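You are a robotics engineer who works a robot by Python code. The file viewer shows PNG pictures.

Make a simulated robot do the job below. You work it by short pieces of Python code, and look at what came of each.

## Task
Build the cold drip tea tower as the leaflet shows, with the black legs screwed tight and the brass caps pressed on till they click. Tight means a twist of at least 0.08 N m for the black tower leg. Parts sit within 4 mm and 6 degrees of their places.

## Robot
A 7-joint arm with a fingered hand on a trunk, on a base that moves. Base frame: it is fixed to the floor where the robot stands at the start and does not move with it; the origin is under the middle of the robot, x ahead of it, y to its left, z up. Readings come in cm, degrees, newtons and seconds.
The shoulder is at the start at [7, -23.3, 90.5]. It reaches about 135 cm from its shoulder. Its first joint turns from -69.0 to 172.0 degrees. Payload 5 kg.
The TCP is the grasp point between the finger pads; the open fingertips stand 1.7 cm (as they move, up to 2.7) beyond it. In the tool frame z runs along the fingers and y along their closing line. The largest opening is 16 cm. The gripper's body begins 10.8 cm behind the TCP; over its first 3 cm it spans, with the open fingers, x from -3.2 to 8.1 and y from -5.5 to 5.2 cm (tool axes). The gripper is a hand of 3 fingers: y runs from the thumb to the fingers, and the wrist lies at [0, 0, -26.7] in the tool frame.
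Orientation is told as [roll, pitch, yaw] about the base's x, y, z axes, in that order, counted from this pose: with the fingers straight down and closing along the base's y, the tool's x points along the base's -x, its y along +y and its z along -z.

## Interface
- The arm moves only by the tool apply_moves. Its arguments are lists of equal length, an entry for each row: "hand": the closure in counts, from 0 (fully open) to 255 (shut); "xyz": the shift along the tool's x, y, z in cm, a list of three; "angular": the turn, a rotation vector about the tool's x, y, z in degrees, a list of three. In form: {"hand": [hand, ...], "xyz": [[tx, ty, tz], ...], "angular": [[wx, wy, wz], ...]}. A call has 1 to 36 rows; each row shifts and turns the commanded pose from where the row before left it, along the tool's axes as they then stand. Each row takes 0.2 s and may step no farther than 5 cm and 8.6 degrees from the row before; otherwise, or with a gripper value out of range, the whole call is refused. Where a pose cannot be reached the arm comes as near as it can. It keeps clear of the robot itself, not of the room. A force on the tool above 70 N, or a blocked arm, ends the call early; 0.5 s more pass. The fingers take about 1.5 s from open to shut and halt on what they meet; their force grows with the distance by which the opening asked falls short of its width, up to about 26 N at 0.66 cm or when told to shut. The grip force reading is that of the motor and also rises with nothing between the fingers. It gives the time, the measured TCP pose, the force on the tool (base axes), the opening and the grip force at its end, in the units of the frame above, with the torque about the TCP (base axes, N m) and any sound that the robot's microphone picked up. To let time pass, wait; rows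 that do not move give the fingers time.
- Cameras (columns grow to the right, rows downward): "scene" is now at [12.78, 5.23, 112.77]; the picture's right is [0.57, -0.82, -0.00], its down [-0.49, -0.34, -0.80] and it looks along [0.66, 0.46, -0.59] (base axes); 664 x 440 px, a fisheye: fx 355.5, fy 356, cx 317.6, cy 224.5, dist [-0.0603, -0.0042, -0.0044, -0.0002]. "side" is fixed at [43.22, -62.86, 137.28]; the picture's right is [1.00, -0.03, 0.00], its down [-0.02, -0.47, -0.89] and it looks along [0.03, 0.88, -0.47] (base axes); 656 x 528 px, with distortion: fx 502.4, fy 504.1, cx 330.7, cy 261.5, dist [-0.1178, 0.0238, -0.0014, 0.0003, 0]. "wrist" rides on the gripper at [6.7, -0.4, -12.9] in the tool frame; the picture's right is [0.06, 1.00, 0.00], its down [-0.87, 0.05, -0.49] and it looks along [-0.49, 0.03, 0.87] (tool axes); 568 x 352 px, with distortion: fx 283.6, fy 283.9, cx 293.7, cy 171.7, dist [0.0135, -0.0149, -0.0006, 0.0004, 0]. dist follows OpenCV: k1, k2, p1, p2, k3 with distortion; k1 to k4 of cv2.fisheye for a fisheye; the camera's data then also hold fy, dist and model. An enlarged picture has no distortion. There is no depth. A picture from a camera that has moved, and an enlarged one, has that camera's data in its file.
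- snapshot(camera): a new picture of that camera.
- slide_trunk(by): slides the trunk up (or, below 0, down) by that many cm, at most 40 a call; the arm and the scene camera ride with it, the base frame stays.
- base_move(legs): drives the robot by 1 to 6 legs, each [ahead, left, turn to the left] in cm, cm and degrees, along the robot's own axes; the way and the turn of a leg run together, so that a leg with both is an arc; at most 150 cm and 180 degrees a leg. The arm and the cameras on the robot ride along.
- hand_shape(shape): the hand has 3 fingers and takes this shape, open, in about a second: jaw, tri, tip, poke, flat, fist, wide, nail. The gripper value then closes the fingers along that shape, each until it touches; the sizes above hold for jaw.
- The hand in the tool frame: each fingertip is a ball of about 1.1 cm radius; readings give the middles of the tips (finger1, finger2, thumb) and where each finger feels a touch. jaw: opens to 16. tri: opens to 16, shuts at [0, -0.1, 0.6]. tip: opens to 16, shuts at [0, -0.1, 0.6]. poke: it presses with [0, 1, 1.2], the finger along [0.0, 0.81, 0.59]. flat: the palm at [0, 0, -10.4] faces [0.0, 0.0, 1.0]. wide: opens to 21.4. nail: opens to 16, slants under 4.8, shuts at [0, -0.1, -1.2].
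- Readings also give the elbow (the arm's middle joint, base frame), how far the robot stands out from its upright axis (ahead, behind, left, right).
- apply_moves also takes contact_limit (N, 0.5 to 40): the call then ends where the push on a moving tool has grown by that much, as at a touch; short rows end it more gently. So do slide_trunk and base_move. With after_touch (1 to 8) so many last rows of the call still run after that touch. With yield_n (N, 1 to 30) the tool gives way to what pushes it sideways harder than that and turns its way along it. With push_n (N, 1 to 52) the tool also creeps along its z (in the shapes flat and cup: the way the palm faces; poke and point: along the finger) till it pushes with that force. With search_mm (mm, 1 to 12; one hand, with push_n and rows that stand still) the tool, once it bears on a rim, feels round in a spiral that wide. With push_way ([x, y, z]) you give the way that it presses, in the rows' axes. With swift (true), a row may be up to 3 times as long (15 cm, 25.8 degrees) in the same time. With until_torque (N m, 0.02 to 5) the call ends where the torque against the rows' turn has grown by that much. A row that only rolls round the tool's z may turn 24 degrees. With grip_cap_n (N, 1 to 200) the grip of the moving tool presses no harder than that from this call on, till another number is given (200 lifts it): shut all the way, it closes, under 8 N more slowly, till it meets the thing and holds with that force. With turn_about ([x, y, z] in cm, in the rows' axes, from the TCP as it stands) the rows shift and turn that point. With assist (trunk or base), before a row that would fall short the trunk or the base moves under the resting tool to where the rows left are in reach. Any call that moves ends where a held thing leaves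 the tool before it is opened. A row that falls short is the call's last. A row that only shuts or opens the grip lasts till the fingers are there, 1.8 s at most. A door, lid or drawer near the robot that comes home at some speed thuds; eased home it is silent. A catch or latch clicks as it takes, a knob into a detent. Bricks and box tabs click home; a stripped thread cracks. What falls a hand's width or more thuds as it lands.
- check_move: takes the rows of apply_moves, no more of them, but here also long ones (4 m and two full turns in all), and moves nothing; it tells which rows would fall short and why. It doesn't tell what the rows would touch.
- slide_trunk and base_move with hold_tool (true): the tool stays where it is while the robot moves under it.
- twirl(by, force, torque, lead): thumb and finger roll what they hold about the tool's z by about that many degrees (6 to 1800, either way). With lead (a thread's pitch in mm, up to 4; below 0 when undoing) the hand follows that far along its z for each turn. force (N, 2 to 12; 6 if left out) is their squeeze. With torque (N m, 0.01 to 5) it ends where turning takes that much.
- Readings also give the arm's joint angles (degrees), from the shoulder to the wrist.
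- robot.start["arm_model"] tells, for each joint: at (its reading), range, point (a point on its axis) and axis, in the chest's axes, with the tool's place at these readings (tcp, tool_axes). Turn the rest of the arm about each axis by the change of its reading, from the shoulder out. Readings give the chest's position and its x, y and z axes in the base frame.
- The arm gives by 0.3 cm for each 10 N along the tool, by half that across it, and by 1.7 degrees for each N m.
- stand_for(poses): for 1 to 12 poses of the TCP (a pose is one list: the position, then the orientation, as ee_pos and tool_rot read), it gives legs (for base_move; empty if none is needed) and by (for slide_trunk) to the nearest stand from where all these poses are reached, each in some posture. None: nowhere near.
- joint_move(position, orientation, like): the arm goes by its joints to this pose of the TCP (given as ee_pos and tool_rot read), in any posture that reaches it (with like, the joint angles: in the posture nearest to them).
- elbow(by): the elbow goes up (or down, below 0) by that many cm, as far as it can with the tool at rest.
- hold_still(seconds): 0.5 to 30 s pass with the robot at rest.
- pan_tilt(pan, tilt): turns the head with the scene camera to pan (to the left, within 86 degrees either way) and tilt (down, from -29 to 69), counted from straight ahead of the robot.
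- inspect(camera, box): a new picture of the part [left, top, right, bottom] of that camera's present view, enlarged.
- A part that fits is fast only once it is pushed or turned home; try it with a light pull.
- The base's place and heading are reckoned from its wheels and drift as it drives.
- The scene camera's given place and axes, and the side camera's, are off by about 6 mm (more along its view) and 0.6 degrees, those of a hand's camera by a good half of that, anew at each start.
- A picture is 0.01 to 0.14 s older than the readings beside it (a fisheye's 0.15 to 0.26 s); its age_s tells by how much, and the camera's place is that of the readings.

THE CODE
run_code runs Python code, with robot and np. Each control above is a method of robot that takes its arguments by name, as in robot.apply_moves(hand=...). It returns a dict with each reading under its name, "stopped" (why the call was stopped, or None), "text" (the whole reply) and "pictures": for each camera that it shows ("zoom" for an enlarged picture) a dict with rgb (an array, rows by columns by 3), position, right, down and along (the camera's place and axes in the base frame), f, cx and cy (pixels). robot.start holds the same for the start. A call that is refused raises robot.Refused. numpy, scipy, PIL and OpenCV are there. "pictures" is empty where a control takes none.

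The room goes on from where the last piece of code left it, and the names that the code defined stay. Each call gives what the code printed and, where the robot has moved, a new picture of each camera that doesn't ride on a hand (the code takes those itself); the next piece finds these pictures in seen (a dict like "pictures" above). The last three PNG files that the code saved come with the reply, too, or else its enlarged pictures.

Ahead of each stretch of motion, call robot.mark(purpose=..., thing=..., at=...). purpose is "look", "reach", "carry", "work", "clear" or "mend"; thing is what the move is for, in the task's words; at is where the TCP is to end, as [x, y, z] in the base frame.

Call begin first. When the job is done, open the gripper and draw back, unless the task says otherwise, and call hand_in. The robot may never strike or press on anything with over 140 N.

Request:
begin()

```text
The code runs in /workdir/runs/start0.
clock: 0.0
ee_pos: [23.49, 41.99, 123.18]
tool_rot: [0.0, 0.1, 0.0]
force: [0.3, 0.2, -0.2]
ft_torque: [0.02, 0.0, -0.02]
opening: 15.99
finger_force: 0.1
shape: jaw
fingertips: [[1.49, 8.97, 0.65], [-1.52, 9.02, 0.69], [-0.06, -9.25, 0.52]]
joint angles: [169.5, -15.2, -106.4, 69.3, 61.0, 96.7, -135.1]
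elbow: [17.72, -5.35, 142.68]
trunk travel left (down, up): [-29.5, 64.5]
robot x, y, heading: [-0.22, -0.23, -0.1]
stands out: [36.9, 28.0, 52.1, 31.8]
chest position: [0.18, 0.14, 90.4]
chest axes: [[1.0, 0.0, -0.0017], [0.0, 1.0, -0.0002], [0.0017, 0.0002, 1.0]]
head pan, tilt: [34.4, 36.3]
at 0 s; pictures: scene, side
```

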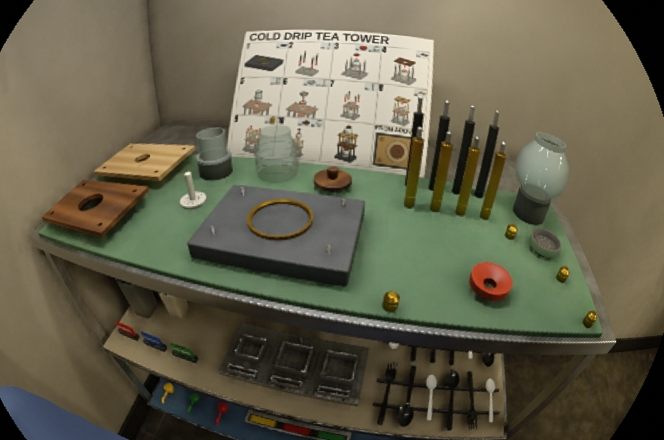

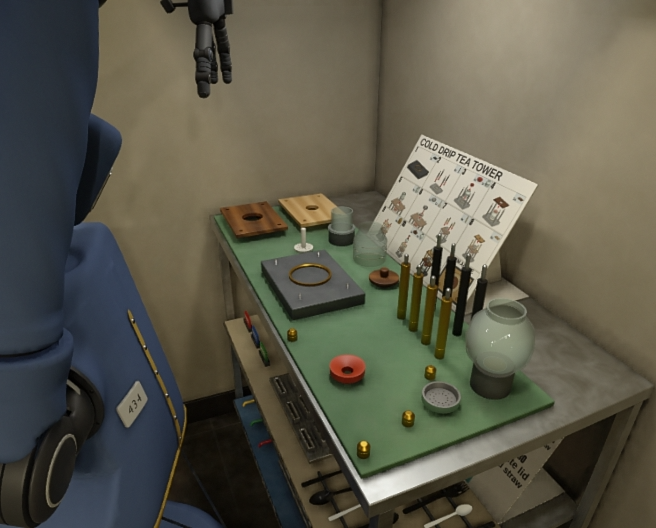

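```python
from PIL import Image
import cv2, json
def save(p,name):
    Image.fromarray(np.asarray(p['rgb']).astype(np.uint8)).save(name)
r=robot.inspect(camera='scene',box=[220,20,445,180])
print(r['text']); print({k:v for k,v in r['pictures']['zoom'].items() if k!='rgb'}, r['pictures']['zoom']['rgb'].shape)
save(r['pictures']['zoom'],'a.png')
print(robot.start.keys()); print(robot.start['arm_model'])
print({k:{a:b for a,b in v.items() if a!='rgb'} for k,v in robot.start['pictures'].items()})
```

```text
2.41 times; it has an f, cx and cy of its own
{'position': array([ 12.78,   5.23, 112.77]), 'right': array([ 5.655e-01, -8.248e-01, -8.000e-04]), 'down': array([-0.4902, -0.3353, -0.8045]), 'along': array([ 0.6633,  0.4553, -0.5939]), 'f': 856.6, 'cx': 283.1, 'cy': 691.0, 'age_s': 0.194} (664, 664, 3)
dict_keys(['stopped', 'text', 'clock', 'ee_pos', 'tool_rot', 'force', 'ft_torque', 'opening', 'finger_force', 'shape', 'fingertips', 'joint angles', 'elbow', 'trunk travel left (down, up)', 'robot x, y, heading', 'stands out', 'chest position', 'chest axes', 'head pan, tilt', 'pictures', 'arm_model'])
{'at': [169.49, -15.21, -106.38, 69.25, 60.99, 96.7, -135.05], 'range': [[-66.0, 170.0], [-23.0, 147.0], [-147.0, 147.0], [2.0, 144.0], [-84.0, 84.0], [-115.0, 115.0], [-172.0, 172.0]], 'point': [[6.85, -14.55, 0.06], [6.85, -23.34, 0.06], [9.78, -18.93, 16.05], [17.51, -5.13, 52.24], [29.64, 35.23, 58.41], [23.02, 41.85, 59.5], [23.03, 41.85, 54.0]], 'axis': [[0.0, -1.0, -0.0002], [0.9835, 0.0, -0.1807], [0.1744, 0.2622, 0.9491], [-0.957, 0.2721, 0.1007], [0.0809, -0.0828, 0.9933], [-0.7077, -0.7065, -0.0012], [0.0015, 0.0002, -1.0]], 'slides': [False, False, False, False, False, False, False], 'tcp': [23.06, 41.85, 32.83], 'tool_axes': [[-1.0, 0.0, -0.0015], [0.0, 1.0, 0.0002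], [0.0015, 0.0002, -1.0]]}
{'scene': {'position': array([ 12.78,   5.23, 112.77]), 'right': array([ 5.655e-01, -8.248e-01, -8.000e-04]), 'down': array([-0.4902, -0.3353, -0.8045]), 'along': array([ 0.6633,  0.4553, -0.5939]), 'f': 355.5, 'cx': 317.6, 'cy': 224.5, 'fy': 356.0, 'dist': array([-0.0603, -0.0042, -0.0044, -0.0002]), 'model': 'fisheye', 'age_s': 0.194}, 'wrist': {'position': array([ 16.8 ,  41.47, 136.09]), 'right': array([-6.110e-02,  9.982e-01, -5.000e-04]), 'down': array([0.8699, 0.0536, 0.4903]), 'along': array([ 0.4894,  0.0295, -0.8716]), 'f': 283.6, 'cx': 293.7, 'cy': 171.7, 'fy': 283.9, 'dist': array([ 0.0135, -0.0149, -0.0006,  0.0004,  0.    ]), 'model': 'radial', 'age_s': 0.03}, 'side': {'position': array([ 43.22, -62.86, 137.28]), 'right': array([ 0.9995, -0.0328,  0.    ]), 'down': array([-0.0153, -0.4652, -0.8851]), 'along': array([ 0.0291,  0.8846, -0.4654]), 'f': 502.4, 'cx': 330.7, 'cy': 261.5, 'fy': 504.1, 'dist': array([-0.1178,  0.0238, -0.0014,  0.0003,  0.    ]), 'model': 'radial', 'age_s': 0.022}}
at 0 s; pictures: a.png
```

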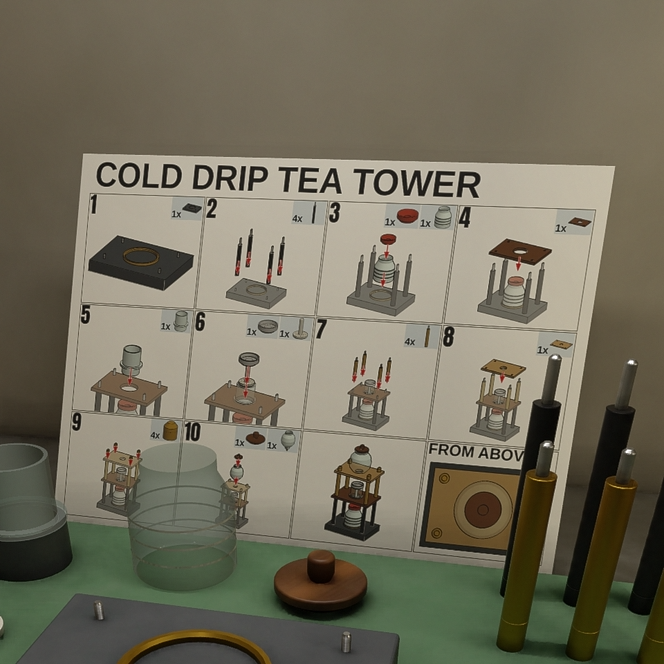

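```python
def zoom(cam,box,name=None):
    r=robot.inspect(camera=cam,box=[int(b) for b in box]); p=r['pictures']['zoom']
    if name: save(p,name)
    return p
zoom('scene',[240,35,340,120],'a.png');zoom('scene',[330,40,435,125],'b.png');zoom('scene',[228,100,330,180],'c.png')
```

```text
at 0 s; pictures: a.png, b.png, c.png
```

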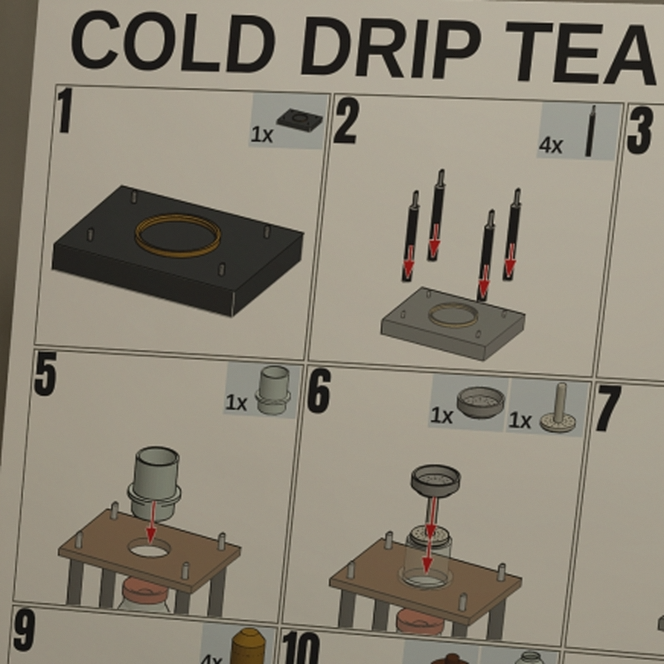

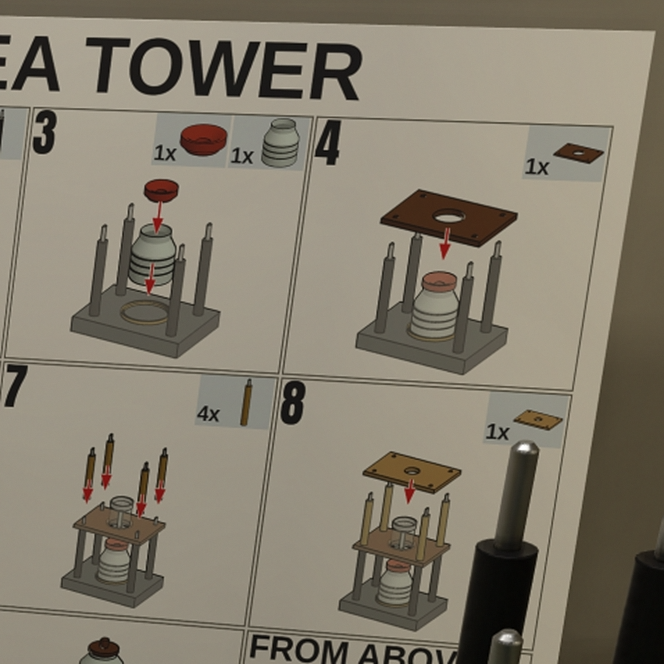

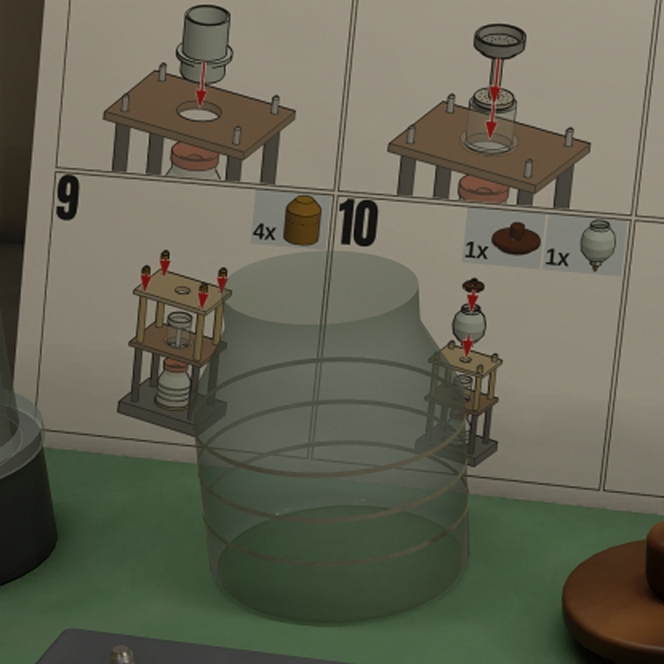

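```python
zoom('scene',[322,105,425,180],'a.png');zoom('side',[370,130,540,300],'b.png');zoom('side',[360,210,450,300],'c.png')
```

```text
at 0 s; pictures: a.png, b.png, c.png
```

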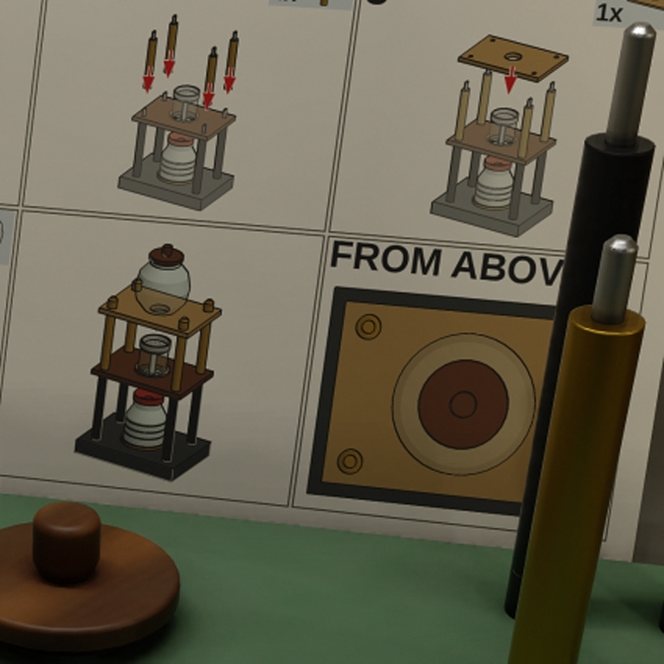

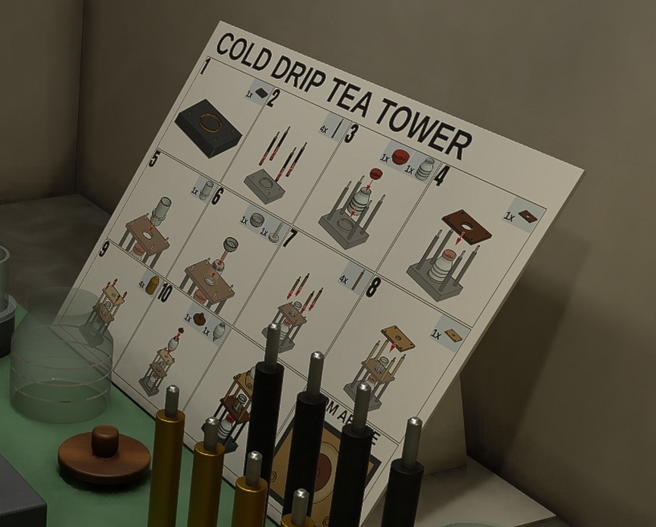

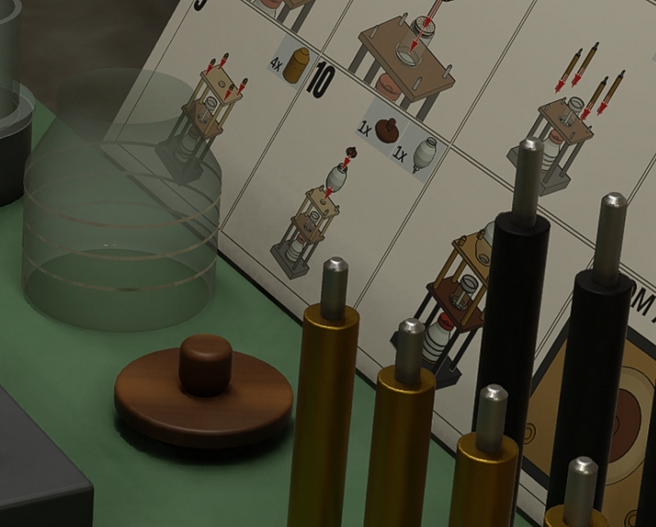

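```python
Z={}
Z['s1']=zoom('scene',[180,150,380,300],'a.png');Z['s2']=zoom('scene',[390,85,530,235],'b.png');Z['s3']=zoom('scene',[35,110,245,250],'c.png')
```

```text
at 0 s; pictures: a.png, b.png, c.png
```

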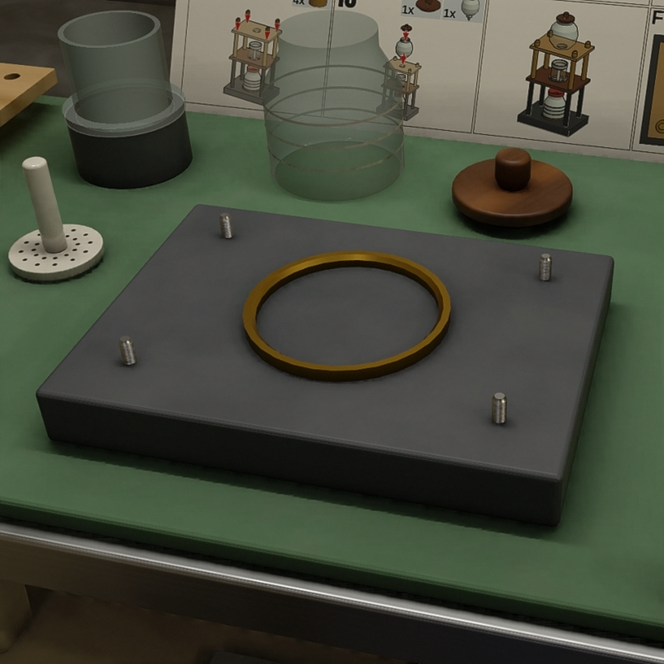

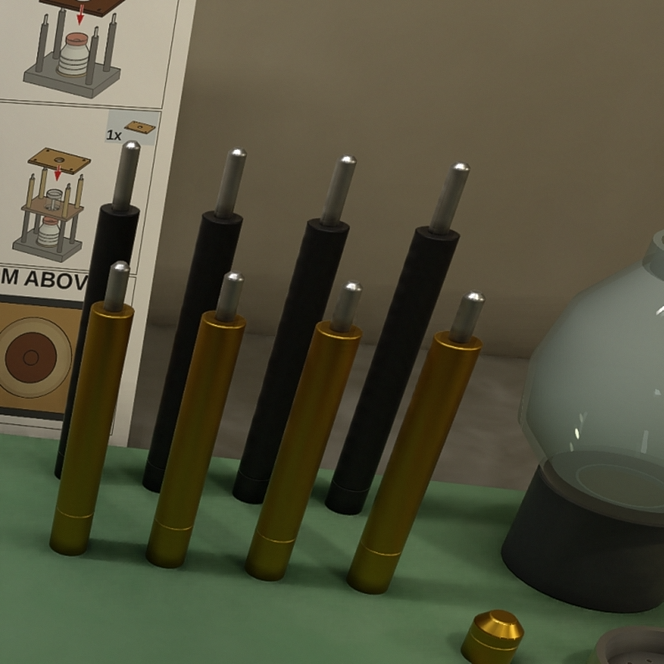

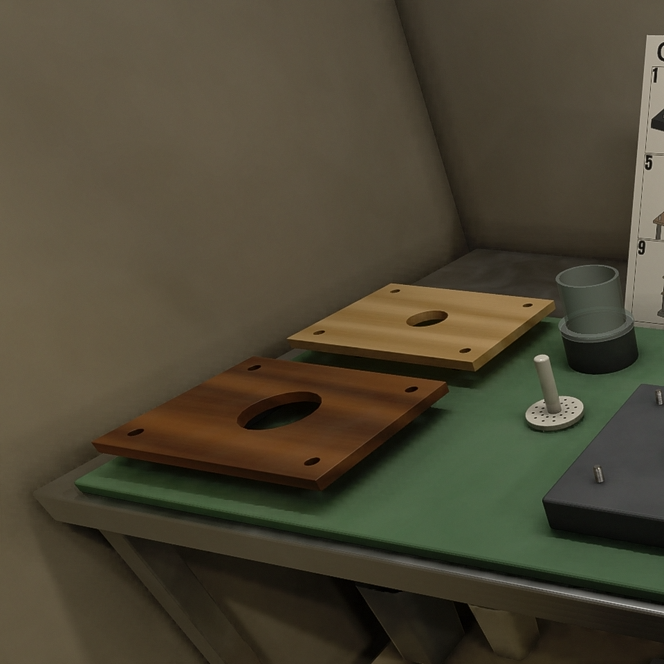

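```python
Z['d1']=zoom('side',[250,225,375,325],'a.png');Z['d2']=zoom('side',[375,225,535,370],'b.png');Z['d3']=zoom('side',[210,175,380,275],'c.png')
```

```text
at 0 s; pictures: a.png, b.png, c.png
```

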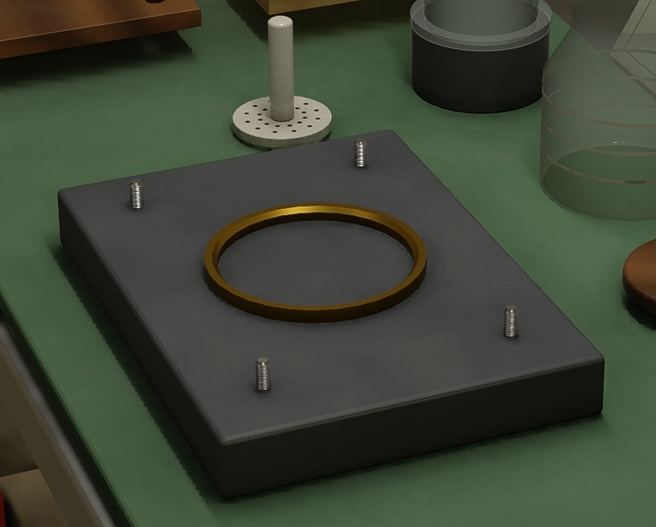

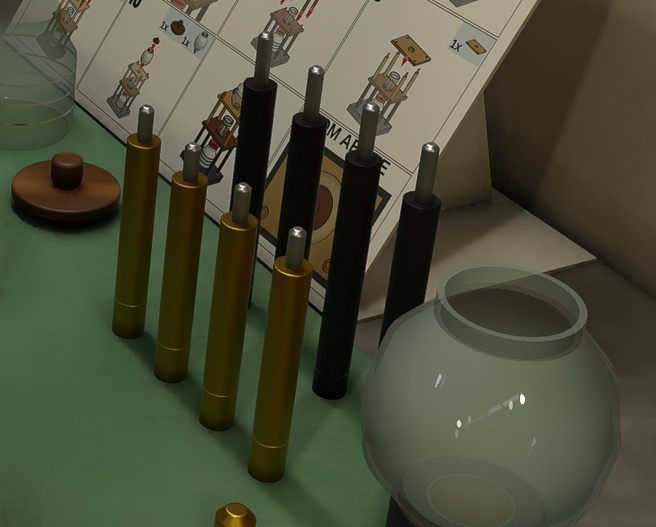

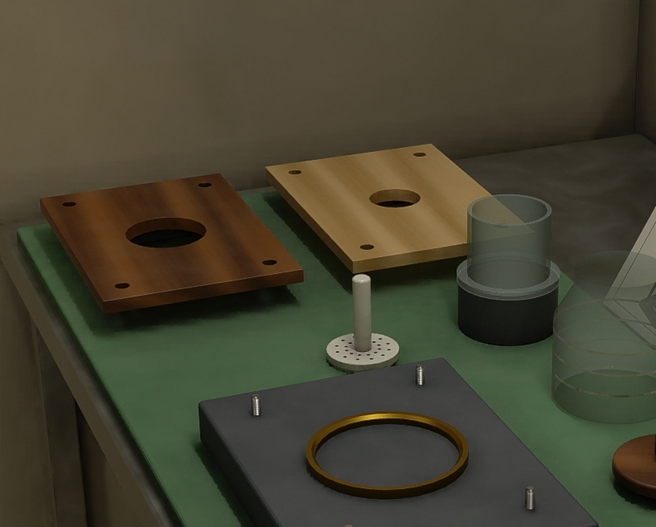

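```python
Z['s4']=zoom('scene',[455,125,615,335],'a.png');Z['d4']=zoom('side',[320,290,545,470],'b.png')
Z['w0']=robot.snapshot(camera='wrist')['pictures']['wrist'];save(Z['w0'],'c.png')
```

```text
at 0 s; pictures: a.png, b.png, c.png
```

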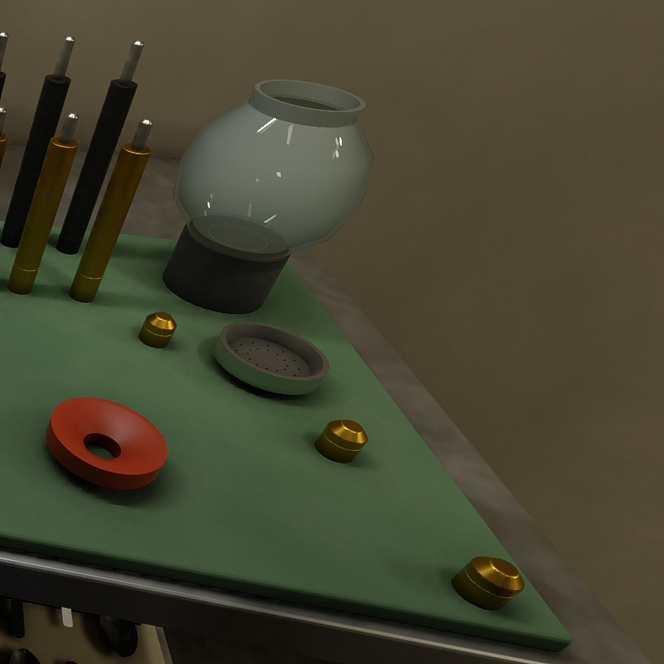

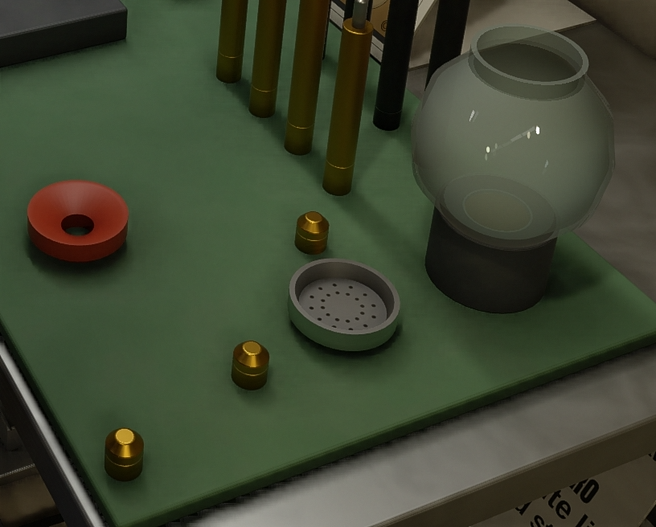

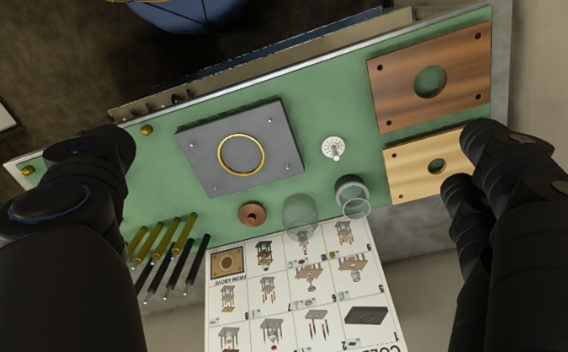

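```python
Z['w1']=zoom('wrist',[165,90,315,205],'a.png');Z['w2']=zoom('wrist',[115,195,275,310],'b.png');Z['w3']=zoom('wrist',[310,10,505,225],'c.png')
for k,v in Z.items(): print(k,v['rgb'].shape,v['f'],v['cx'],v['cy'],v['position'],v['along'])
```

```text
s1 (664, 664, 3) 1105.0 463.9 330.1 [ 12.78   5.23 112.77] [ 0.6633  0.4553 -0.5939]
s2 (664, 664, 3) 1192.8 -247.4 610.0 [ 12.78   5.23 112.77] [ 0.6633  0.4553 -0.5939]
s3 (664, 664, 3) 678.9 805.2 461.0 [ 12.78   5.23 112.77] [ 0.6633  0.4553 -0.5939]
d1 (527, 656, 3) 2624.6 423.6 192.5 [ 43.22 -62.86 137.28] [ 0.0291  0.8846 -0.4654]
d2 (527, 656, 3) 1789.4 -124.4 131.7 [ 43.22 -62.86 137.28] [ 0.0291  0.8846 -0.4654]
d3 (527, 656, 3) 1922.2 466.4 404.0 [ 43.22 -62.86 137.28] [ 0.0291  0.8846 -0.4654]
s4 (664, 664, 3) 722.9 -291.1 311.9 [ 12.78   5.23 112.77] [ 0.6633  0.4553 -0.5939]
d4 (527, 656, 3) 1402.7 30.7 -79.5 [ 43.22 -62.86 137.28] [ 0.0291  0.8846 -0.4654]
w0 (352, 568, 3) 283.6 293.7 171.7 [ 16.8   41.47 136.09] [ 0.4894  0.0295 -0.8716]
w1 (351, 568, 3) 867.7 447.8 249.1 [ 16.8   41.47 136.09] [ 0.4894  0.0295 -0.8716]
w2 (351, 568, 3) 867.1 585.4 -71.3 [ 16.8   41.47 136.09] [ 0.4894  0.0295 -0.8716]
w3 (351, 568, 3) 464.5 97.9 263.7 [ 16.8   41.47 136.09] [ 0.4894  0.0295 -0.8716]
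at 0 s; pictures: a.png, b.png, c.png
```

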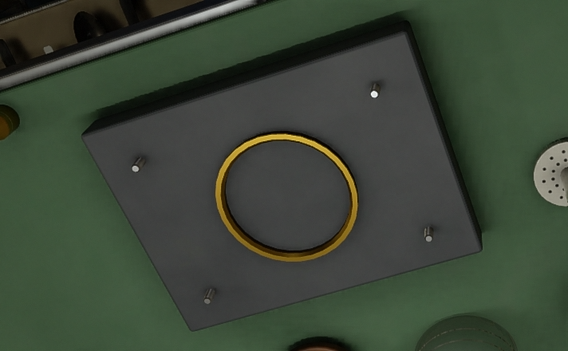

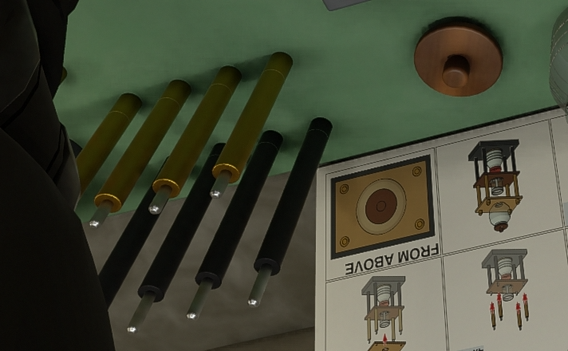

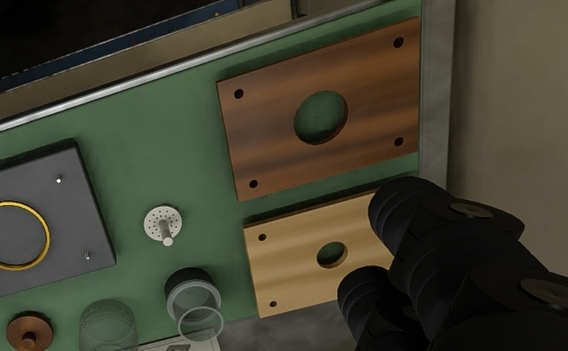

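```python
from scipy.spatial.transform import Rotation as Rot
from scipy.optimize import least_squares
np.set_printoptions(precision=2,suppress=True,linewidth=150)
def camof(k): return {'s':'scene','d':'side','w':'wrist'}[k[0]]
obs={
'sA':{'s1':(125.5,340),'d1':(136,183),'w1':(374,94)},
'sB':{'s1':(225,215.5),'d1':(361,142.5),'w1':(428,237.5)},
'sC':{'s1':(546,256.5),'d1':(511,308),'w1':(207,300)},
'sD':{'s1':(500,396),'d1':(263,360.5),'w1':(135.5,168)},
'cA':{'s1':(38,393),'d1':(59,191),'w1':(407,29)},
'cB':{'s1':(197,205),'d1':(392,129),'w1':(482,250)},
'cC':{'s1':(613,257),'d1':(604,359),'w1':(191,330)},
'cD':{'s1':(563,478),'d1':(222,444),'w1':(82,134)},
'K1':{'s2':(132,144),'d2':(264,35),'w2':(253,303)},
'K2':{'s2':(238,152),'d2':(316,68),'w2':(191,316)},
'K3':{'s2':(347,159),'d2':(371,105),'w2':(131,330)},
'K4':{'s2':(461,166),'d2':(431,145)},
'G1':{'s2':(120,264),'d2':(146,107),'w2':(215,195)},
'G2':{'s2':(233,275),'d2':(192,145),'w2':(154,210)},
'G3':{'s2':(353,285),'d2':(243,185),'w2':(94,224)},
'G4':{'s2':(476,295),'d2':(297,230)},
'dA':{'s3':(136,432),'d3':(69,204),'w3':(398,42.5)},
'dB':{'s3':(254,367.5),'d3':(205,185),'w3':(398,142)},
'dC':{'s3':(412,389.5),'d3':(269,262.5),'w3':(253.5,184)},
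'dD':{'s3':(312,461.5),'d3':(122,285.5),'w3':(239,93.5)},
'lA':{'s3':(319,332),'d3':(295,172)},
'lB':{'s3':(395,291),'d3':(420,154.5)},
'lC':{'s3':(527,305.5),'w3':(273,304)},
'lD':{'s3':(465,350.5),'d3':(367,247),'w3':(262,237)},
'stem':{'s1':(35,161),'d1':(280,20),'w3':(168.5,242.5)},
'cap1':{'s4':(163,317),'d4':(314,216)},
'cap2':{'s4':(348,426),'d4':(252,348)},
'cap3':{'s4':(497,564),'d4':(125,436)},
}
COR={c:np.zeros(6) for c in ['scene','side','wrist']}  # camera-frame shift (cm) and rotation (deg)
def camp(p,c,cor=None):
    cor=COR if cor is None else cor
    R=np.c_[p['right'],p['down'],p['along']]
    R=Rot.from_matrix(R).as_matrix()
    d=cor[c]
    return p['position']+R@d[:3], R@Rot.from_rotvec(np.radians(d[3:])).as_matrix()
def proj(p,c,X,cor=None):
    o,R=camp(p,c,cor); v=(np.asarray(X,float)-o)@R
    x=v[...,0]/v[...,2]; y=v[...,1]/v[...,2]
    if p.get('model')=='radial':
        k1,k2,p1,p2,k3=p['dist']; r2=x*x+y*y; s=1+k1*r2+k2*r2**2+k3*r2**3
        x,y=x*s+2*p1*x*y+p2*(r2+2*x*x), y*s+p1*(r2+2*y*y)+2*p2*x*y
    elif p.get('model')=='fisheye':
        r=np.hypot(x,y); t=np.arctan(r); k=p['dist']; td=t*(1+k[0]*t**2+k[1]*t**4+k[2]*t**6+k[3]*t**8); x,y=x*td/r,y*td/r
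    return np.stack([p['cx']+p['f']*x,p['cy']+p.get('fy',p['f'])*y],-1)
def ray(p,c,uv,cor=None):
    o,R=camp(p,c,cor)
    if p.get('model') in('radial','fisheye'):
        K=np.array([[p['f'],0,p['cx']],[0,p['fy'],p['cy']],[0,0,1.]]); a=np.array([[uv]],float)
        n=(cv2.undistortPoints(a,K,np.array(p['dist'])) if p['model']=='radial' else cv2.fisheye.undistortPoints(a,K,np.array(p['dist']))).ravel()
        d=np.array([n[0],n[1],1])
    else: d=np.array([(uv[0]-p['cx'])/p['f'],(uv[1]-p['cy'])/p['f'],1])
    d=R@d; return o,d/np.linalg.norm(d)
def tri(o,cor=None):
    A=np.zeros((3,3));b=np.zeros(3)
    for k,uv in o.items():
        c,d=ray(Z[k],camof(k),uv,cor); M=np.eye(3)-np.outer(d,d);A+=M;b+=M@c
    return np.linalg.solve(A,b)
def onz(k,uv,z):
    o,d=ray(Z[k],camof(k),uv); return o+d*(z-o[2])/d[2]
names=list(obs)
def res(x):
    cor={'scene':x[:6],'side':x[6:12],'wrist':x[12:18]}
    P=dict(zip(names,x[18:].reshape(-1,3))); r=[]
    for n in names:
        for k,uv in obs[n].items(): r+=list((proj(Z[k],camof(k),P[n],cor)-uv)/0.8)
    for c,s in(('scene',1),('side',1),('wrist',.55)):
        r+=list(cor[c][:3]/(np.array([.35,.35,.6])*s))+list(cor[c][3:]/(.4*s))
    for g in(['sA','sB','sC','sD'],['cA','cB','cC','cD'],['K1','K2','K3','K4'],['G1','G2','G3','G4'],['dA','dB','dC','dD','lA','lB','lC','lD']):
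        z=np.array([P[n][2] for n in g]); r+=list((z-z.mean())/0.03)
    return np.array(r)
x0=np.r_[np.zeros(18),np.concatenate([tri(obs[n]) for n in names])]
s=least_squares(res,x0,loss='soft_l1')
COR={'scene':s.x[:6],'side':s.x[6:12],'wrist':s.x[12:18]};print(COR, np.sqrt((s.fun**2).mean()))
P=dict(zip(names,s.x[18:].reshape(-1,3)))
for n in names: print(n,P[n],x0[18:].reshape(-1,3)[names.index(n)],[np.round(proj(Z[k],camof(k),P[n])-uv,1) for k,uv in obs[n].items()])
for g in 'sdlc':
    for a,b in('AB','BC','DC','AD'):
        v=P[g+b]-P[g+a];print(g,a,b,round(np.linalg.norm(v),2),round(np.degrees(np.arctan2(v[1],v[0])),2))
```

```text
{'scene': array([-0.52, -0.1 , -0.73, -0.06,  0.1 , -0.08]), 'side': array([ 0.36, -0.15, -0.32,  0.12,  0.14, -0.2 ]), 'wrist': array([-0.05, -0.07,  0.37, -0.01, -0.  ,  0.12])} 0.555357036290243
sA [34.72 38.05 85.27] [34.65 37.73 85.18] [array([ 1.1, -0.3]), array([-0.3, -0.3]), array([ 0.4, -0.8])]
sB [44.49 41.8  85.27] [44.37 41.5  85.16] [array([1. , 0.5]), array([-0.4, -1. ]), array([0.4, 0.2])]
sC [50.27 26.81 85.29] [50.04 26.52 85.29] [array([0.1, 0. ]), array([-0. ,  0.2]), array([ 0.3, -0.1])]
sD [40.52 23.07 85.29] [40.35 22.73 85.34] [array([ 0.3, -0.2]), array([-0.1,  0.2]), array([ 0.6, -0.4])]
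cA [31.17 39.81 83.97] [31.09 39.52 83.85] [array([-0.8, -0.2]), array([-0.2,  0.5]), array([-0.5,  1.9])]
cB [45.96 45.55 83.98] [45.83 45.25 83.89] [array([ 0.1, -0.2]), array([-0.3,  0.9]), array([0.4, 0.3])]
cC [53.84 25.06 83.97] [53.59 24.8  83.97] [array([0.3, 0.7]), array([-0.1, -0.6]), array([0.1, 0.5])]
cD [39.07 19.32 83.97] [38.88 19.05 84.03] [array([-1. ,  1.1]), array([ 0.4, -0.2]), array([-1.4,  1.1])]
K1 [67.25 22.59 98.3 ] [66.97 22.44 98.16] [array([-0.5,  0.8]), array([ 1. , -1.2]), array([-1.1, -0.5])]
K2 [68.9  18.36 98.29] [68.6  18.22 98.16] [array([-0.2, -0.1]), array([-0.1,  0.2]), array([-0.3,  0.3])]
K3 [70.54 14.14 98.29] [70.22 14.04 98.17] [array([ 0.1, -0.3]), array([-0. ,  0.1]), array([ 0. , -0.1])]
K4 [72.18  9.89 98.3 ] [71.47  9.69 98.05] [array([-0.1, -0.2]), array([-0. ,  0.4])]
G1 [60.73 20.1  95.32] [60.44 19.89 95.25] [array([0.3, 0.7]), array([ 0.2, -0.4]), array([ 0.5, -0.4])]
G2 [62.34 15.89 95.29] [62.06 15.73 95.21] [array([ 0.5, -0.2]), array([ 0. , -0.6]), array([ 0.3, -0.7])]
G3 [63.99 11.62 95.29] [63.68 11.51 95.21] [array([-0.3, -0.4]), array([-0.2,  0.5]), array([-0.5,  0.4])]
G4 [65.58  7.35 95.31] [64.92  7.18 95.12] [array([-0.1, -0.1]), array([-0. ,  0.2])]
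dA [18.67 71.77 84.17] [18.62 71.79 83.9 ] [array([-0.2,  0.1]), array([0.3, 0.4]), array([0.1, 0.1])]
dB [28.42 75.54 84.17] [28.39 75.5  83.92] [array([0.3, 0.1]), array([-0. ,  0.1]), array([ 0.3, -0.2])]
dC [34.19 60.54 84.16] [34.17 60.42 83.93] [array([-0.3, -0.2]), array([0.3, 0. ]), array([-0.4, -0.3])]
dD [24.43 56.82 84.16] [24.41 56.7  83.91] [array([-0. , -0.4]), array([-0.2,  0.2]), array([-0.,  0.])]
lA [35.19 78.19 84.17] [34.75 74.57 85.15] [array([-0.1,  0.2]), array([0.1, 0. ])]
lB [44.94 81.91 84.17] [44.26 78.7  84.91] [array([ 0.1, -0. ]), array([-0. , -0.1])]
lC [50.67 66.94 84.17] [51.46 67.5  83.43] [array([ 0.1, -0.2]), array([-0. , -0.2])]
lD [40.94 63.17 84.16] [40.89 63.01 83.95] [array([ 0.1, -0.1]), array([-0.2, -0.1]), array([-0. ,  0.1])]
stem [40.81 51.07 87.13] [40.78 50.89 86.95] [array([-0.2,  0.1]), array([ 0.4, -0.1]), array([-0.5, -0.7])]
cap1 [62.81  2.04 83.39] [62.21  1.95 83.34] [array([-0.1, -1.1]), array([-0.3,  0.6])]
cap2 [57.32 -8.35 83.27] [56.84 -8.23 83.18] [array([-0. , -0.3]), array([-0.1,  0.2])]
cap3 [ 50.1  -13.99  83.27] [ 49.72 -13.79  83.18] [array([0. , 0.6]), array([ 0.4, -0.4])]
s A B 10.47 20.99
s B C 16.06 -68.91
s D C 10.44 21.02
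s A D 16.07 -68.82
d A B 10.46 21.11
d B C 16.07 -68.97
d D C 10.44 20.85
d A D 16.02 -68.91
l A B 10.44 20.9
l B C 16.02 -69.07
l D C 10.43 21.23
l A D 16.09 -69.02
c A B 15.86 21.19
c B C 21.95 -68.96
c D C 15.85 21.22
c A D 21.96 -68.93
at 0 s; pictures: none, as the robot has not moved
```

```python
def zat(cam,X,half,key=None,name=None):
    # zoom about a 3D point, half = half-size in px of the plain picture
    if cam=='scene': p=CUR['scene']
    elif cam=='side': p=robot.start['pictures']['side']
    else: p=robot.snapshot(camera='wrist')['pictures']['wrist']
    u,v=proj(p,cam,X); H,W=p['rgb'].shape[:2]
    hx=half; hy=half if cam=='scene' else half*H/W
    u=np.clip(u,hx,W-hx); v=np.clip(v,hy,H-hy)
    q=zoom(cam,[u-hx,v-hy,u+hx,v+hy],name)
    if key: Z[key]=q
    return q
CUR={'scene':robot.start['pictures']['scene']}
zat('scene',[45,57,85],45,'s5','a.png');zat('side',[45,55,85],50,'d5','b.png');zat('wrist',[45,55,85],60,'w5','c.png')
```

```text
at 0 s; pictures: a.png, b.png, c.png
```

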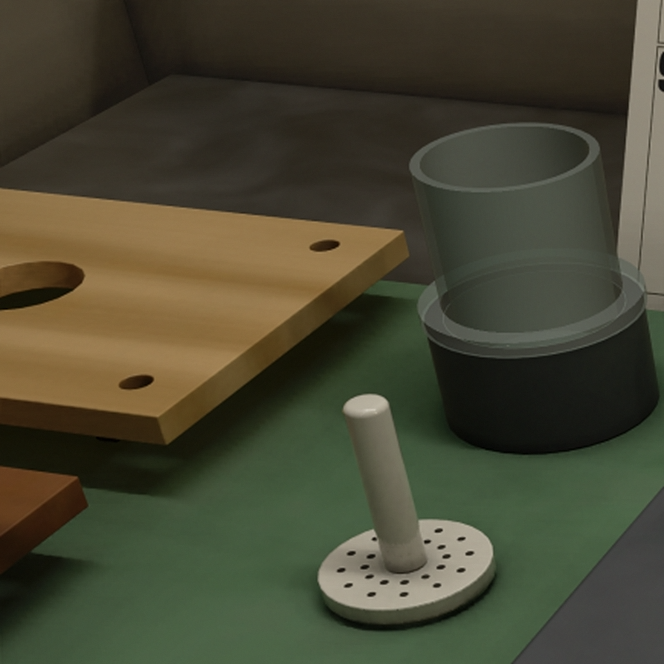

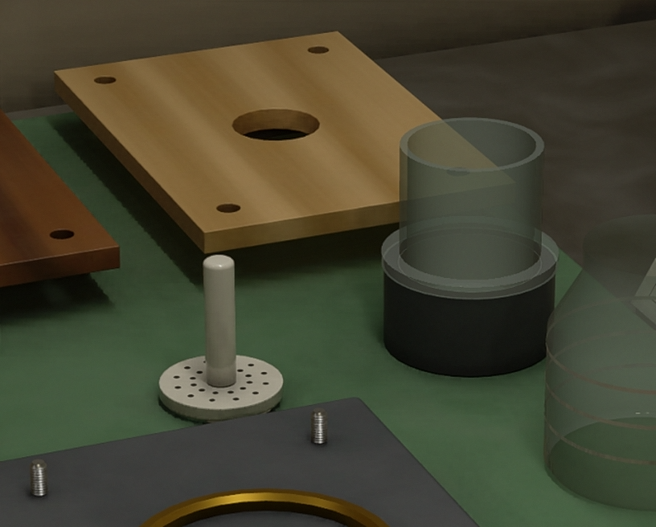

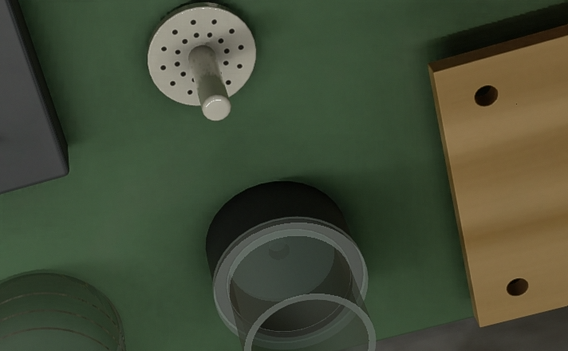

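```python
zat('scene',[57,39,85],58,'s6','a.png');zat('side',[57,39,85],55,'d6','b.png');zat('wrist',[56,41,85],80,'w6','c.png')
```

```text
at 0 s; pictures: a.png, b.png, c.png
```

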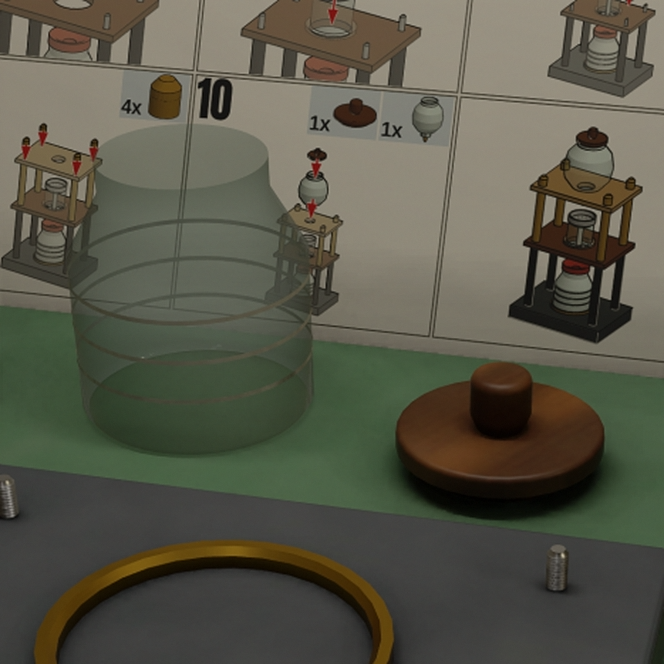

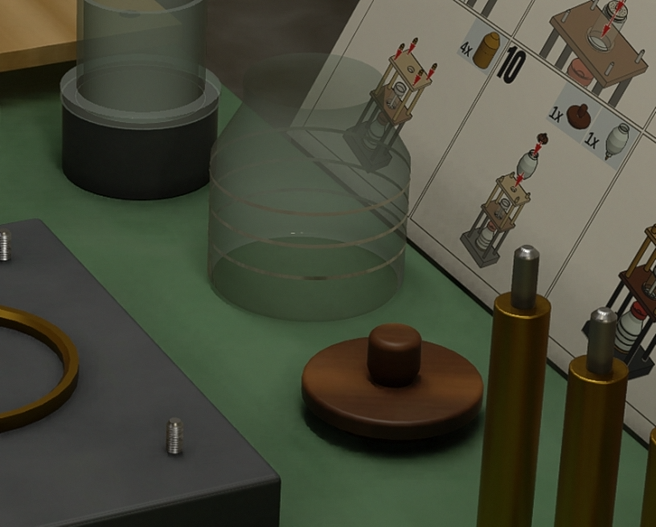

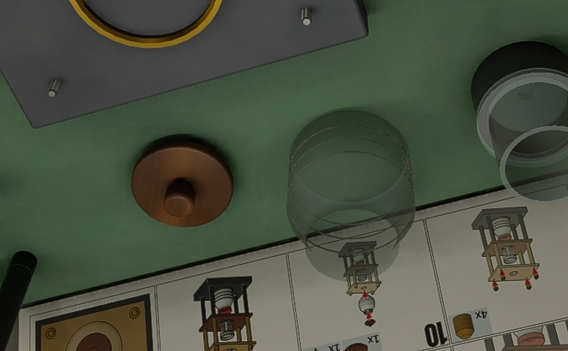

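```python
zat('scene',[68,0,88],60,'s7','a.png');zat('side',[69,-3,88],75,'d7','b.png');zat('side',[55,1,82],65,'d8','c.png')
```

```text
at 0 s; pictures: a.png, b.png, c.png
```

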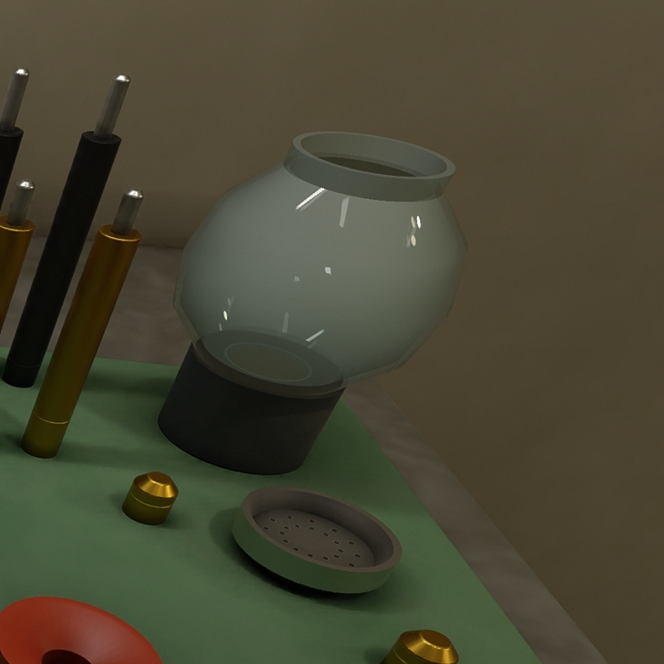

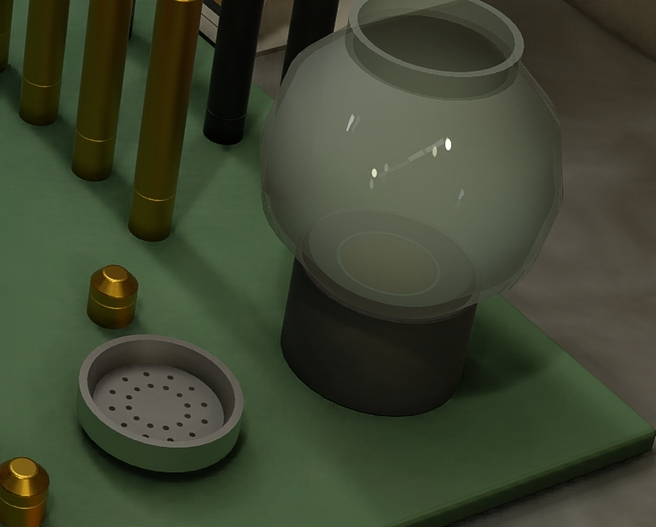

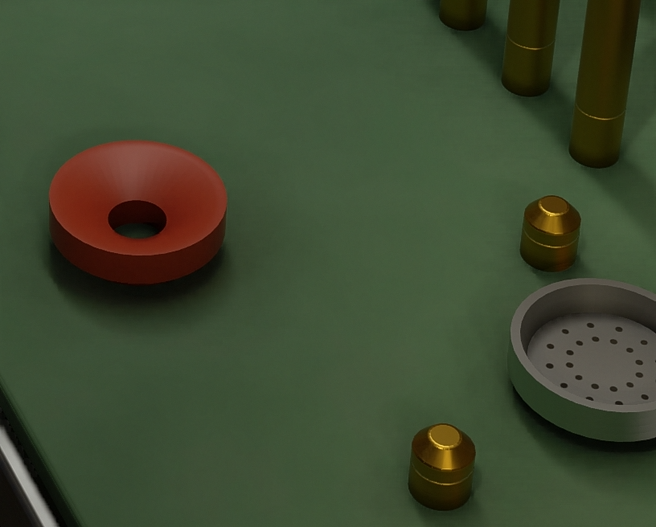

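```python
zat('scene',[46,10,82],70,'s8','a.png');zat('side',[40,17,82],45,'d9','b.png');zoom('scene',[262,72,322,132],'c.png')
```

```text
at 0 s; pictures: a.png, b.png, c.png
```

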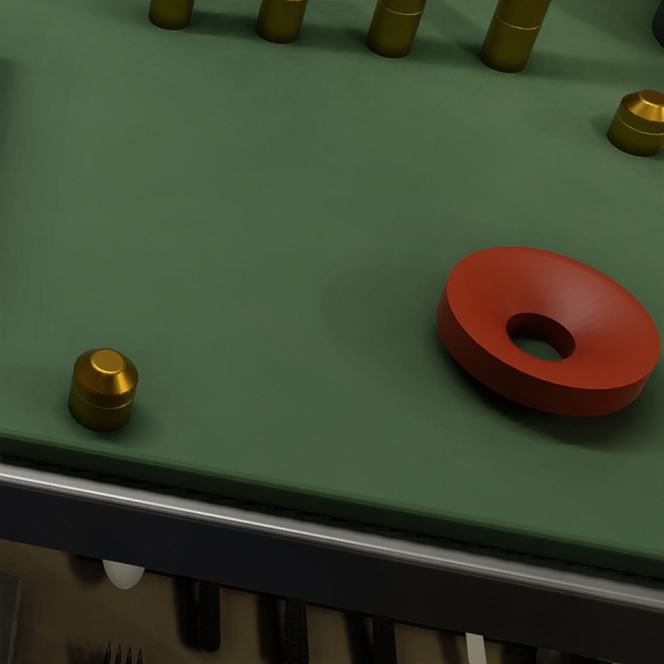

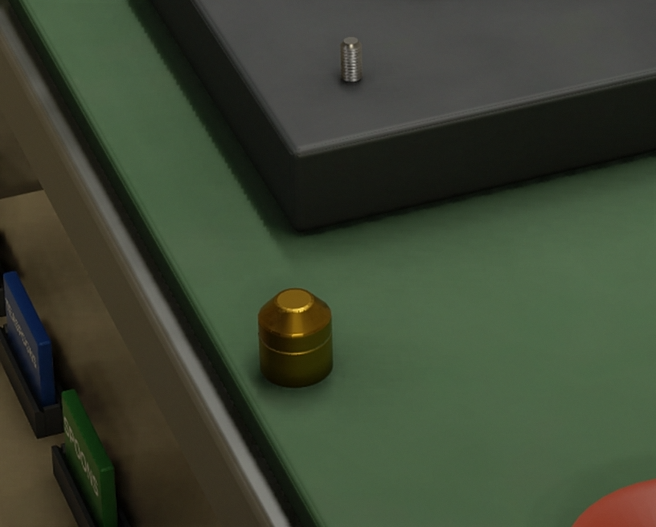

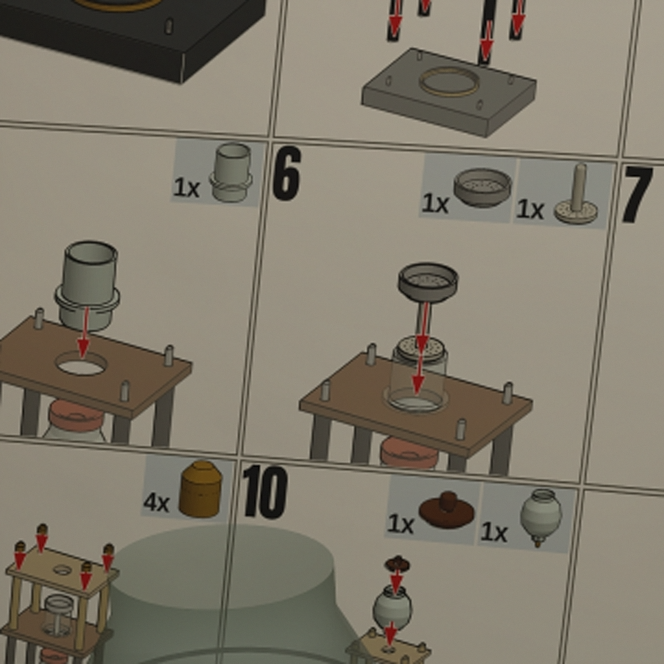

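```python
def fitc(o,z=None,xy=None,r=None):
    rays=[ray(Z[k],camof(k),uv) for k in o for uv in o[k]]
    def f(x):
        zz=x[2] if z is None else z; c=x[:2] if xy is None else np.array(xy); rr=x[3] if r is None else r
        return [np.linalg.norm((a+d*(zz-a[2])/d[2])[:2]-c)-rr for a,d in rays]
    z0=z or tri({k:np.mean(o[k],0) for k in o})[2] if (z or len(o)>1) else 85
    p=np.array([(a+d*(z0-a[2])/d[2]) for a,d in rays])
    s=least_squares(f,[*p[:,:2].mean(0),z0,2.]); x=s.x.copy()
    if z is not None:x[2]=z
    if xy is not None:x[:2]=xy
    if r is not None:x[3]=r
    return x,round(float(np.std(s.fun)),3)
C={
'glass_top':{'s5':[(410,165),(521,123),(600,148),(490,192),(560,179),(440,187),(460,133)],'d5':[(400,147),(472,118),(543,146),(472,175)],'w5':[(245,345),(310,293),(376,343)]},
'flange':{'s5':[(417,306),(645,285),(530,346)],'d5':[(382,254),(558,255),(470,292)],'w5':[(213,280),(290,222),(368,278)]},
'holder_bot':{'s5':[(535,453),(450,431),(655,405)],'d5':[(472,371),(385,340)],'w5':[(283,181),(206,240)]},
'filter':{'s5':[(318,575),(495,554),(390,610),(425,519)],'d5':[(159,382),(283,382),(221,410)],'w5':[(148,58),(256,58),(202,8)]},
'car_top':{'s6':[(97,160),(185,125),(269,152),(180,190)],'w6':[(352,283)],'d6':[(244,75),(310,52)]},
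'car_bot':{'s6':[(195,453),(83,408),(314,392)],'d6':[(305,320),(208,277),(405,273)],'w6':[(349,108)]},
'lid':{'s6':[(397,432),(604,435),(500,483)],'d6':[(302,378),(483,383),(392,426)],'w6':[(131,183),(234,183),(183,227)]},
'globe_top':{'s7':[(292,141),(330,132),(456,170),(420,178),(360,171)],'d4':[(471,50),(530,26),(589,62),(535,85)]},
'gh_bot':{'s7':[(160,424),(260,472),(300,464)],'d7':[(282,345),(385,416),(460,383)]},
'gh_top':{'s7':[(195,345),(230,330),(343,383),(300,393)],'d7':[(302,245),(380,210),(478,282),(400,310)]},
'g_inner':{'s7':[(225,353),(255,343),(311,371),(285,381)],'d7':[(337,257),(380,232),(439,271),(395,295)]},
'sieve':{'s7':[(241,507),(285,489),(402,550),(350,569)],'d7':[(78,382),(150,335),(243,405),(172,447)]},
'funnel':{'s8':[(447,290),(510,247),(660,342),(580,389)],'d8':[(49,195),(137,141),(227,197),(138,255)]},
'ring':{'s1':[(243,316),(348,251),(451,307),(340,369)],'d1':[(204,257),(315,204),(426,256),(315,313)],'w1':[(216,195),(280,133),(358,200),(293,262)]},
}
for n in C: print(n,*fitc(C[n]))
print('knob',tri({'s6':(501,370),'d6':(394,333),'w6':(178,206)}))
print('stem',tri({'s5':(365,404),'d5':(219,262),'w5':(215,108)}))
print('cap0',tri({'s8':(106,360),'d9':(294,299)}),'cap1',tri({'s8':(652,97),'d8':(552,204)}),'cap2',tri({'s7':(432,638),'d8':(444,435)}))
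print('base bottom D',tri({'s1':(557,525),'d1':(226,498)}), 'stud foot D',tri({'s1':(499,421),'d1':(263,388)}))
print('light corners',tri({'s3':(288,338),'d5':(54,72)}),tri({'s3':(390,283),'d5':(338,31)}),tri({'s5':(403,231),'w5':(480,326)}),tri({'s5':(158,418),'d5':(204,235),'w5':(433,71)}),tri({'s5':(164,445),'d5':(204,253)}))
print('dark corners',tri({'s3':(91,444),'d3':(40,199)}),tri({'s3':(253,356),'d3':(219,173)}),tri({'s3':(447,382),'d3':(303,270)}),tri({'s3':(318,480),'d3':(104,303)}))
```

```text
glass_top [50.67 56.06 89.74  2.82] 0.104
flange [50.65 56.07 85.08  3.52] 0.066
holder_bot [50.57 56.08 81.52  3.44] 0.103
filter [40.83 51.11 81.99  2.41] 0.039
car_top [56.95 45.21 90.15  2.83] 0.063
car_bot [56.9  45.26 81.5   4.05] 0.018
lid [59.01 34.18 82.67  3.42] 0.037
globe_top [72.5  -0.88 96.65  2.98] 0.096
gh_bot [72.55 -0.8  81.42  3.4 ] 0.038
gh_top [72.48 -0.73 86.06  3.16] 0.12
g_inner [72.48 -0.79 85.96  1.89] 0.015
sieve [63.1  -4.48 83.21  2.97] 0.091
funnel [48.79  2.96 83.29  3.01] 0.039
ring [42.54 32.45 84.66  4.63] 0.067
knob [58.94 34.15 84.79]
stem [40.79 51.04 87.09]
cap0 [39.2  13.51 83.34] cap1 [62.76  2.03 83.42] cap2 [57.28 -8.4  83.37]
base bottom D [39.1  19.42 81.45] stud foot D [40.48 23.08 84.03]
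light corners [32.81 78.98 84.28] [45.88 84.58 84.13] [53.08 65.76 84.13] [40.   60.7  84.04] [39.97 60.8  83.16]
dark corners [16.23 73.22 83.97] [29.31 77.86 84.25] [36.59 59.22 84.15] [23.58 54.21 84.11]
at 0 s; pictures: none, as the robot has not moved
```

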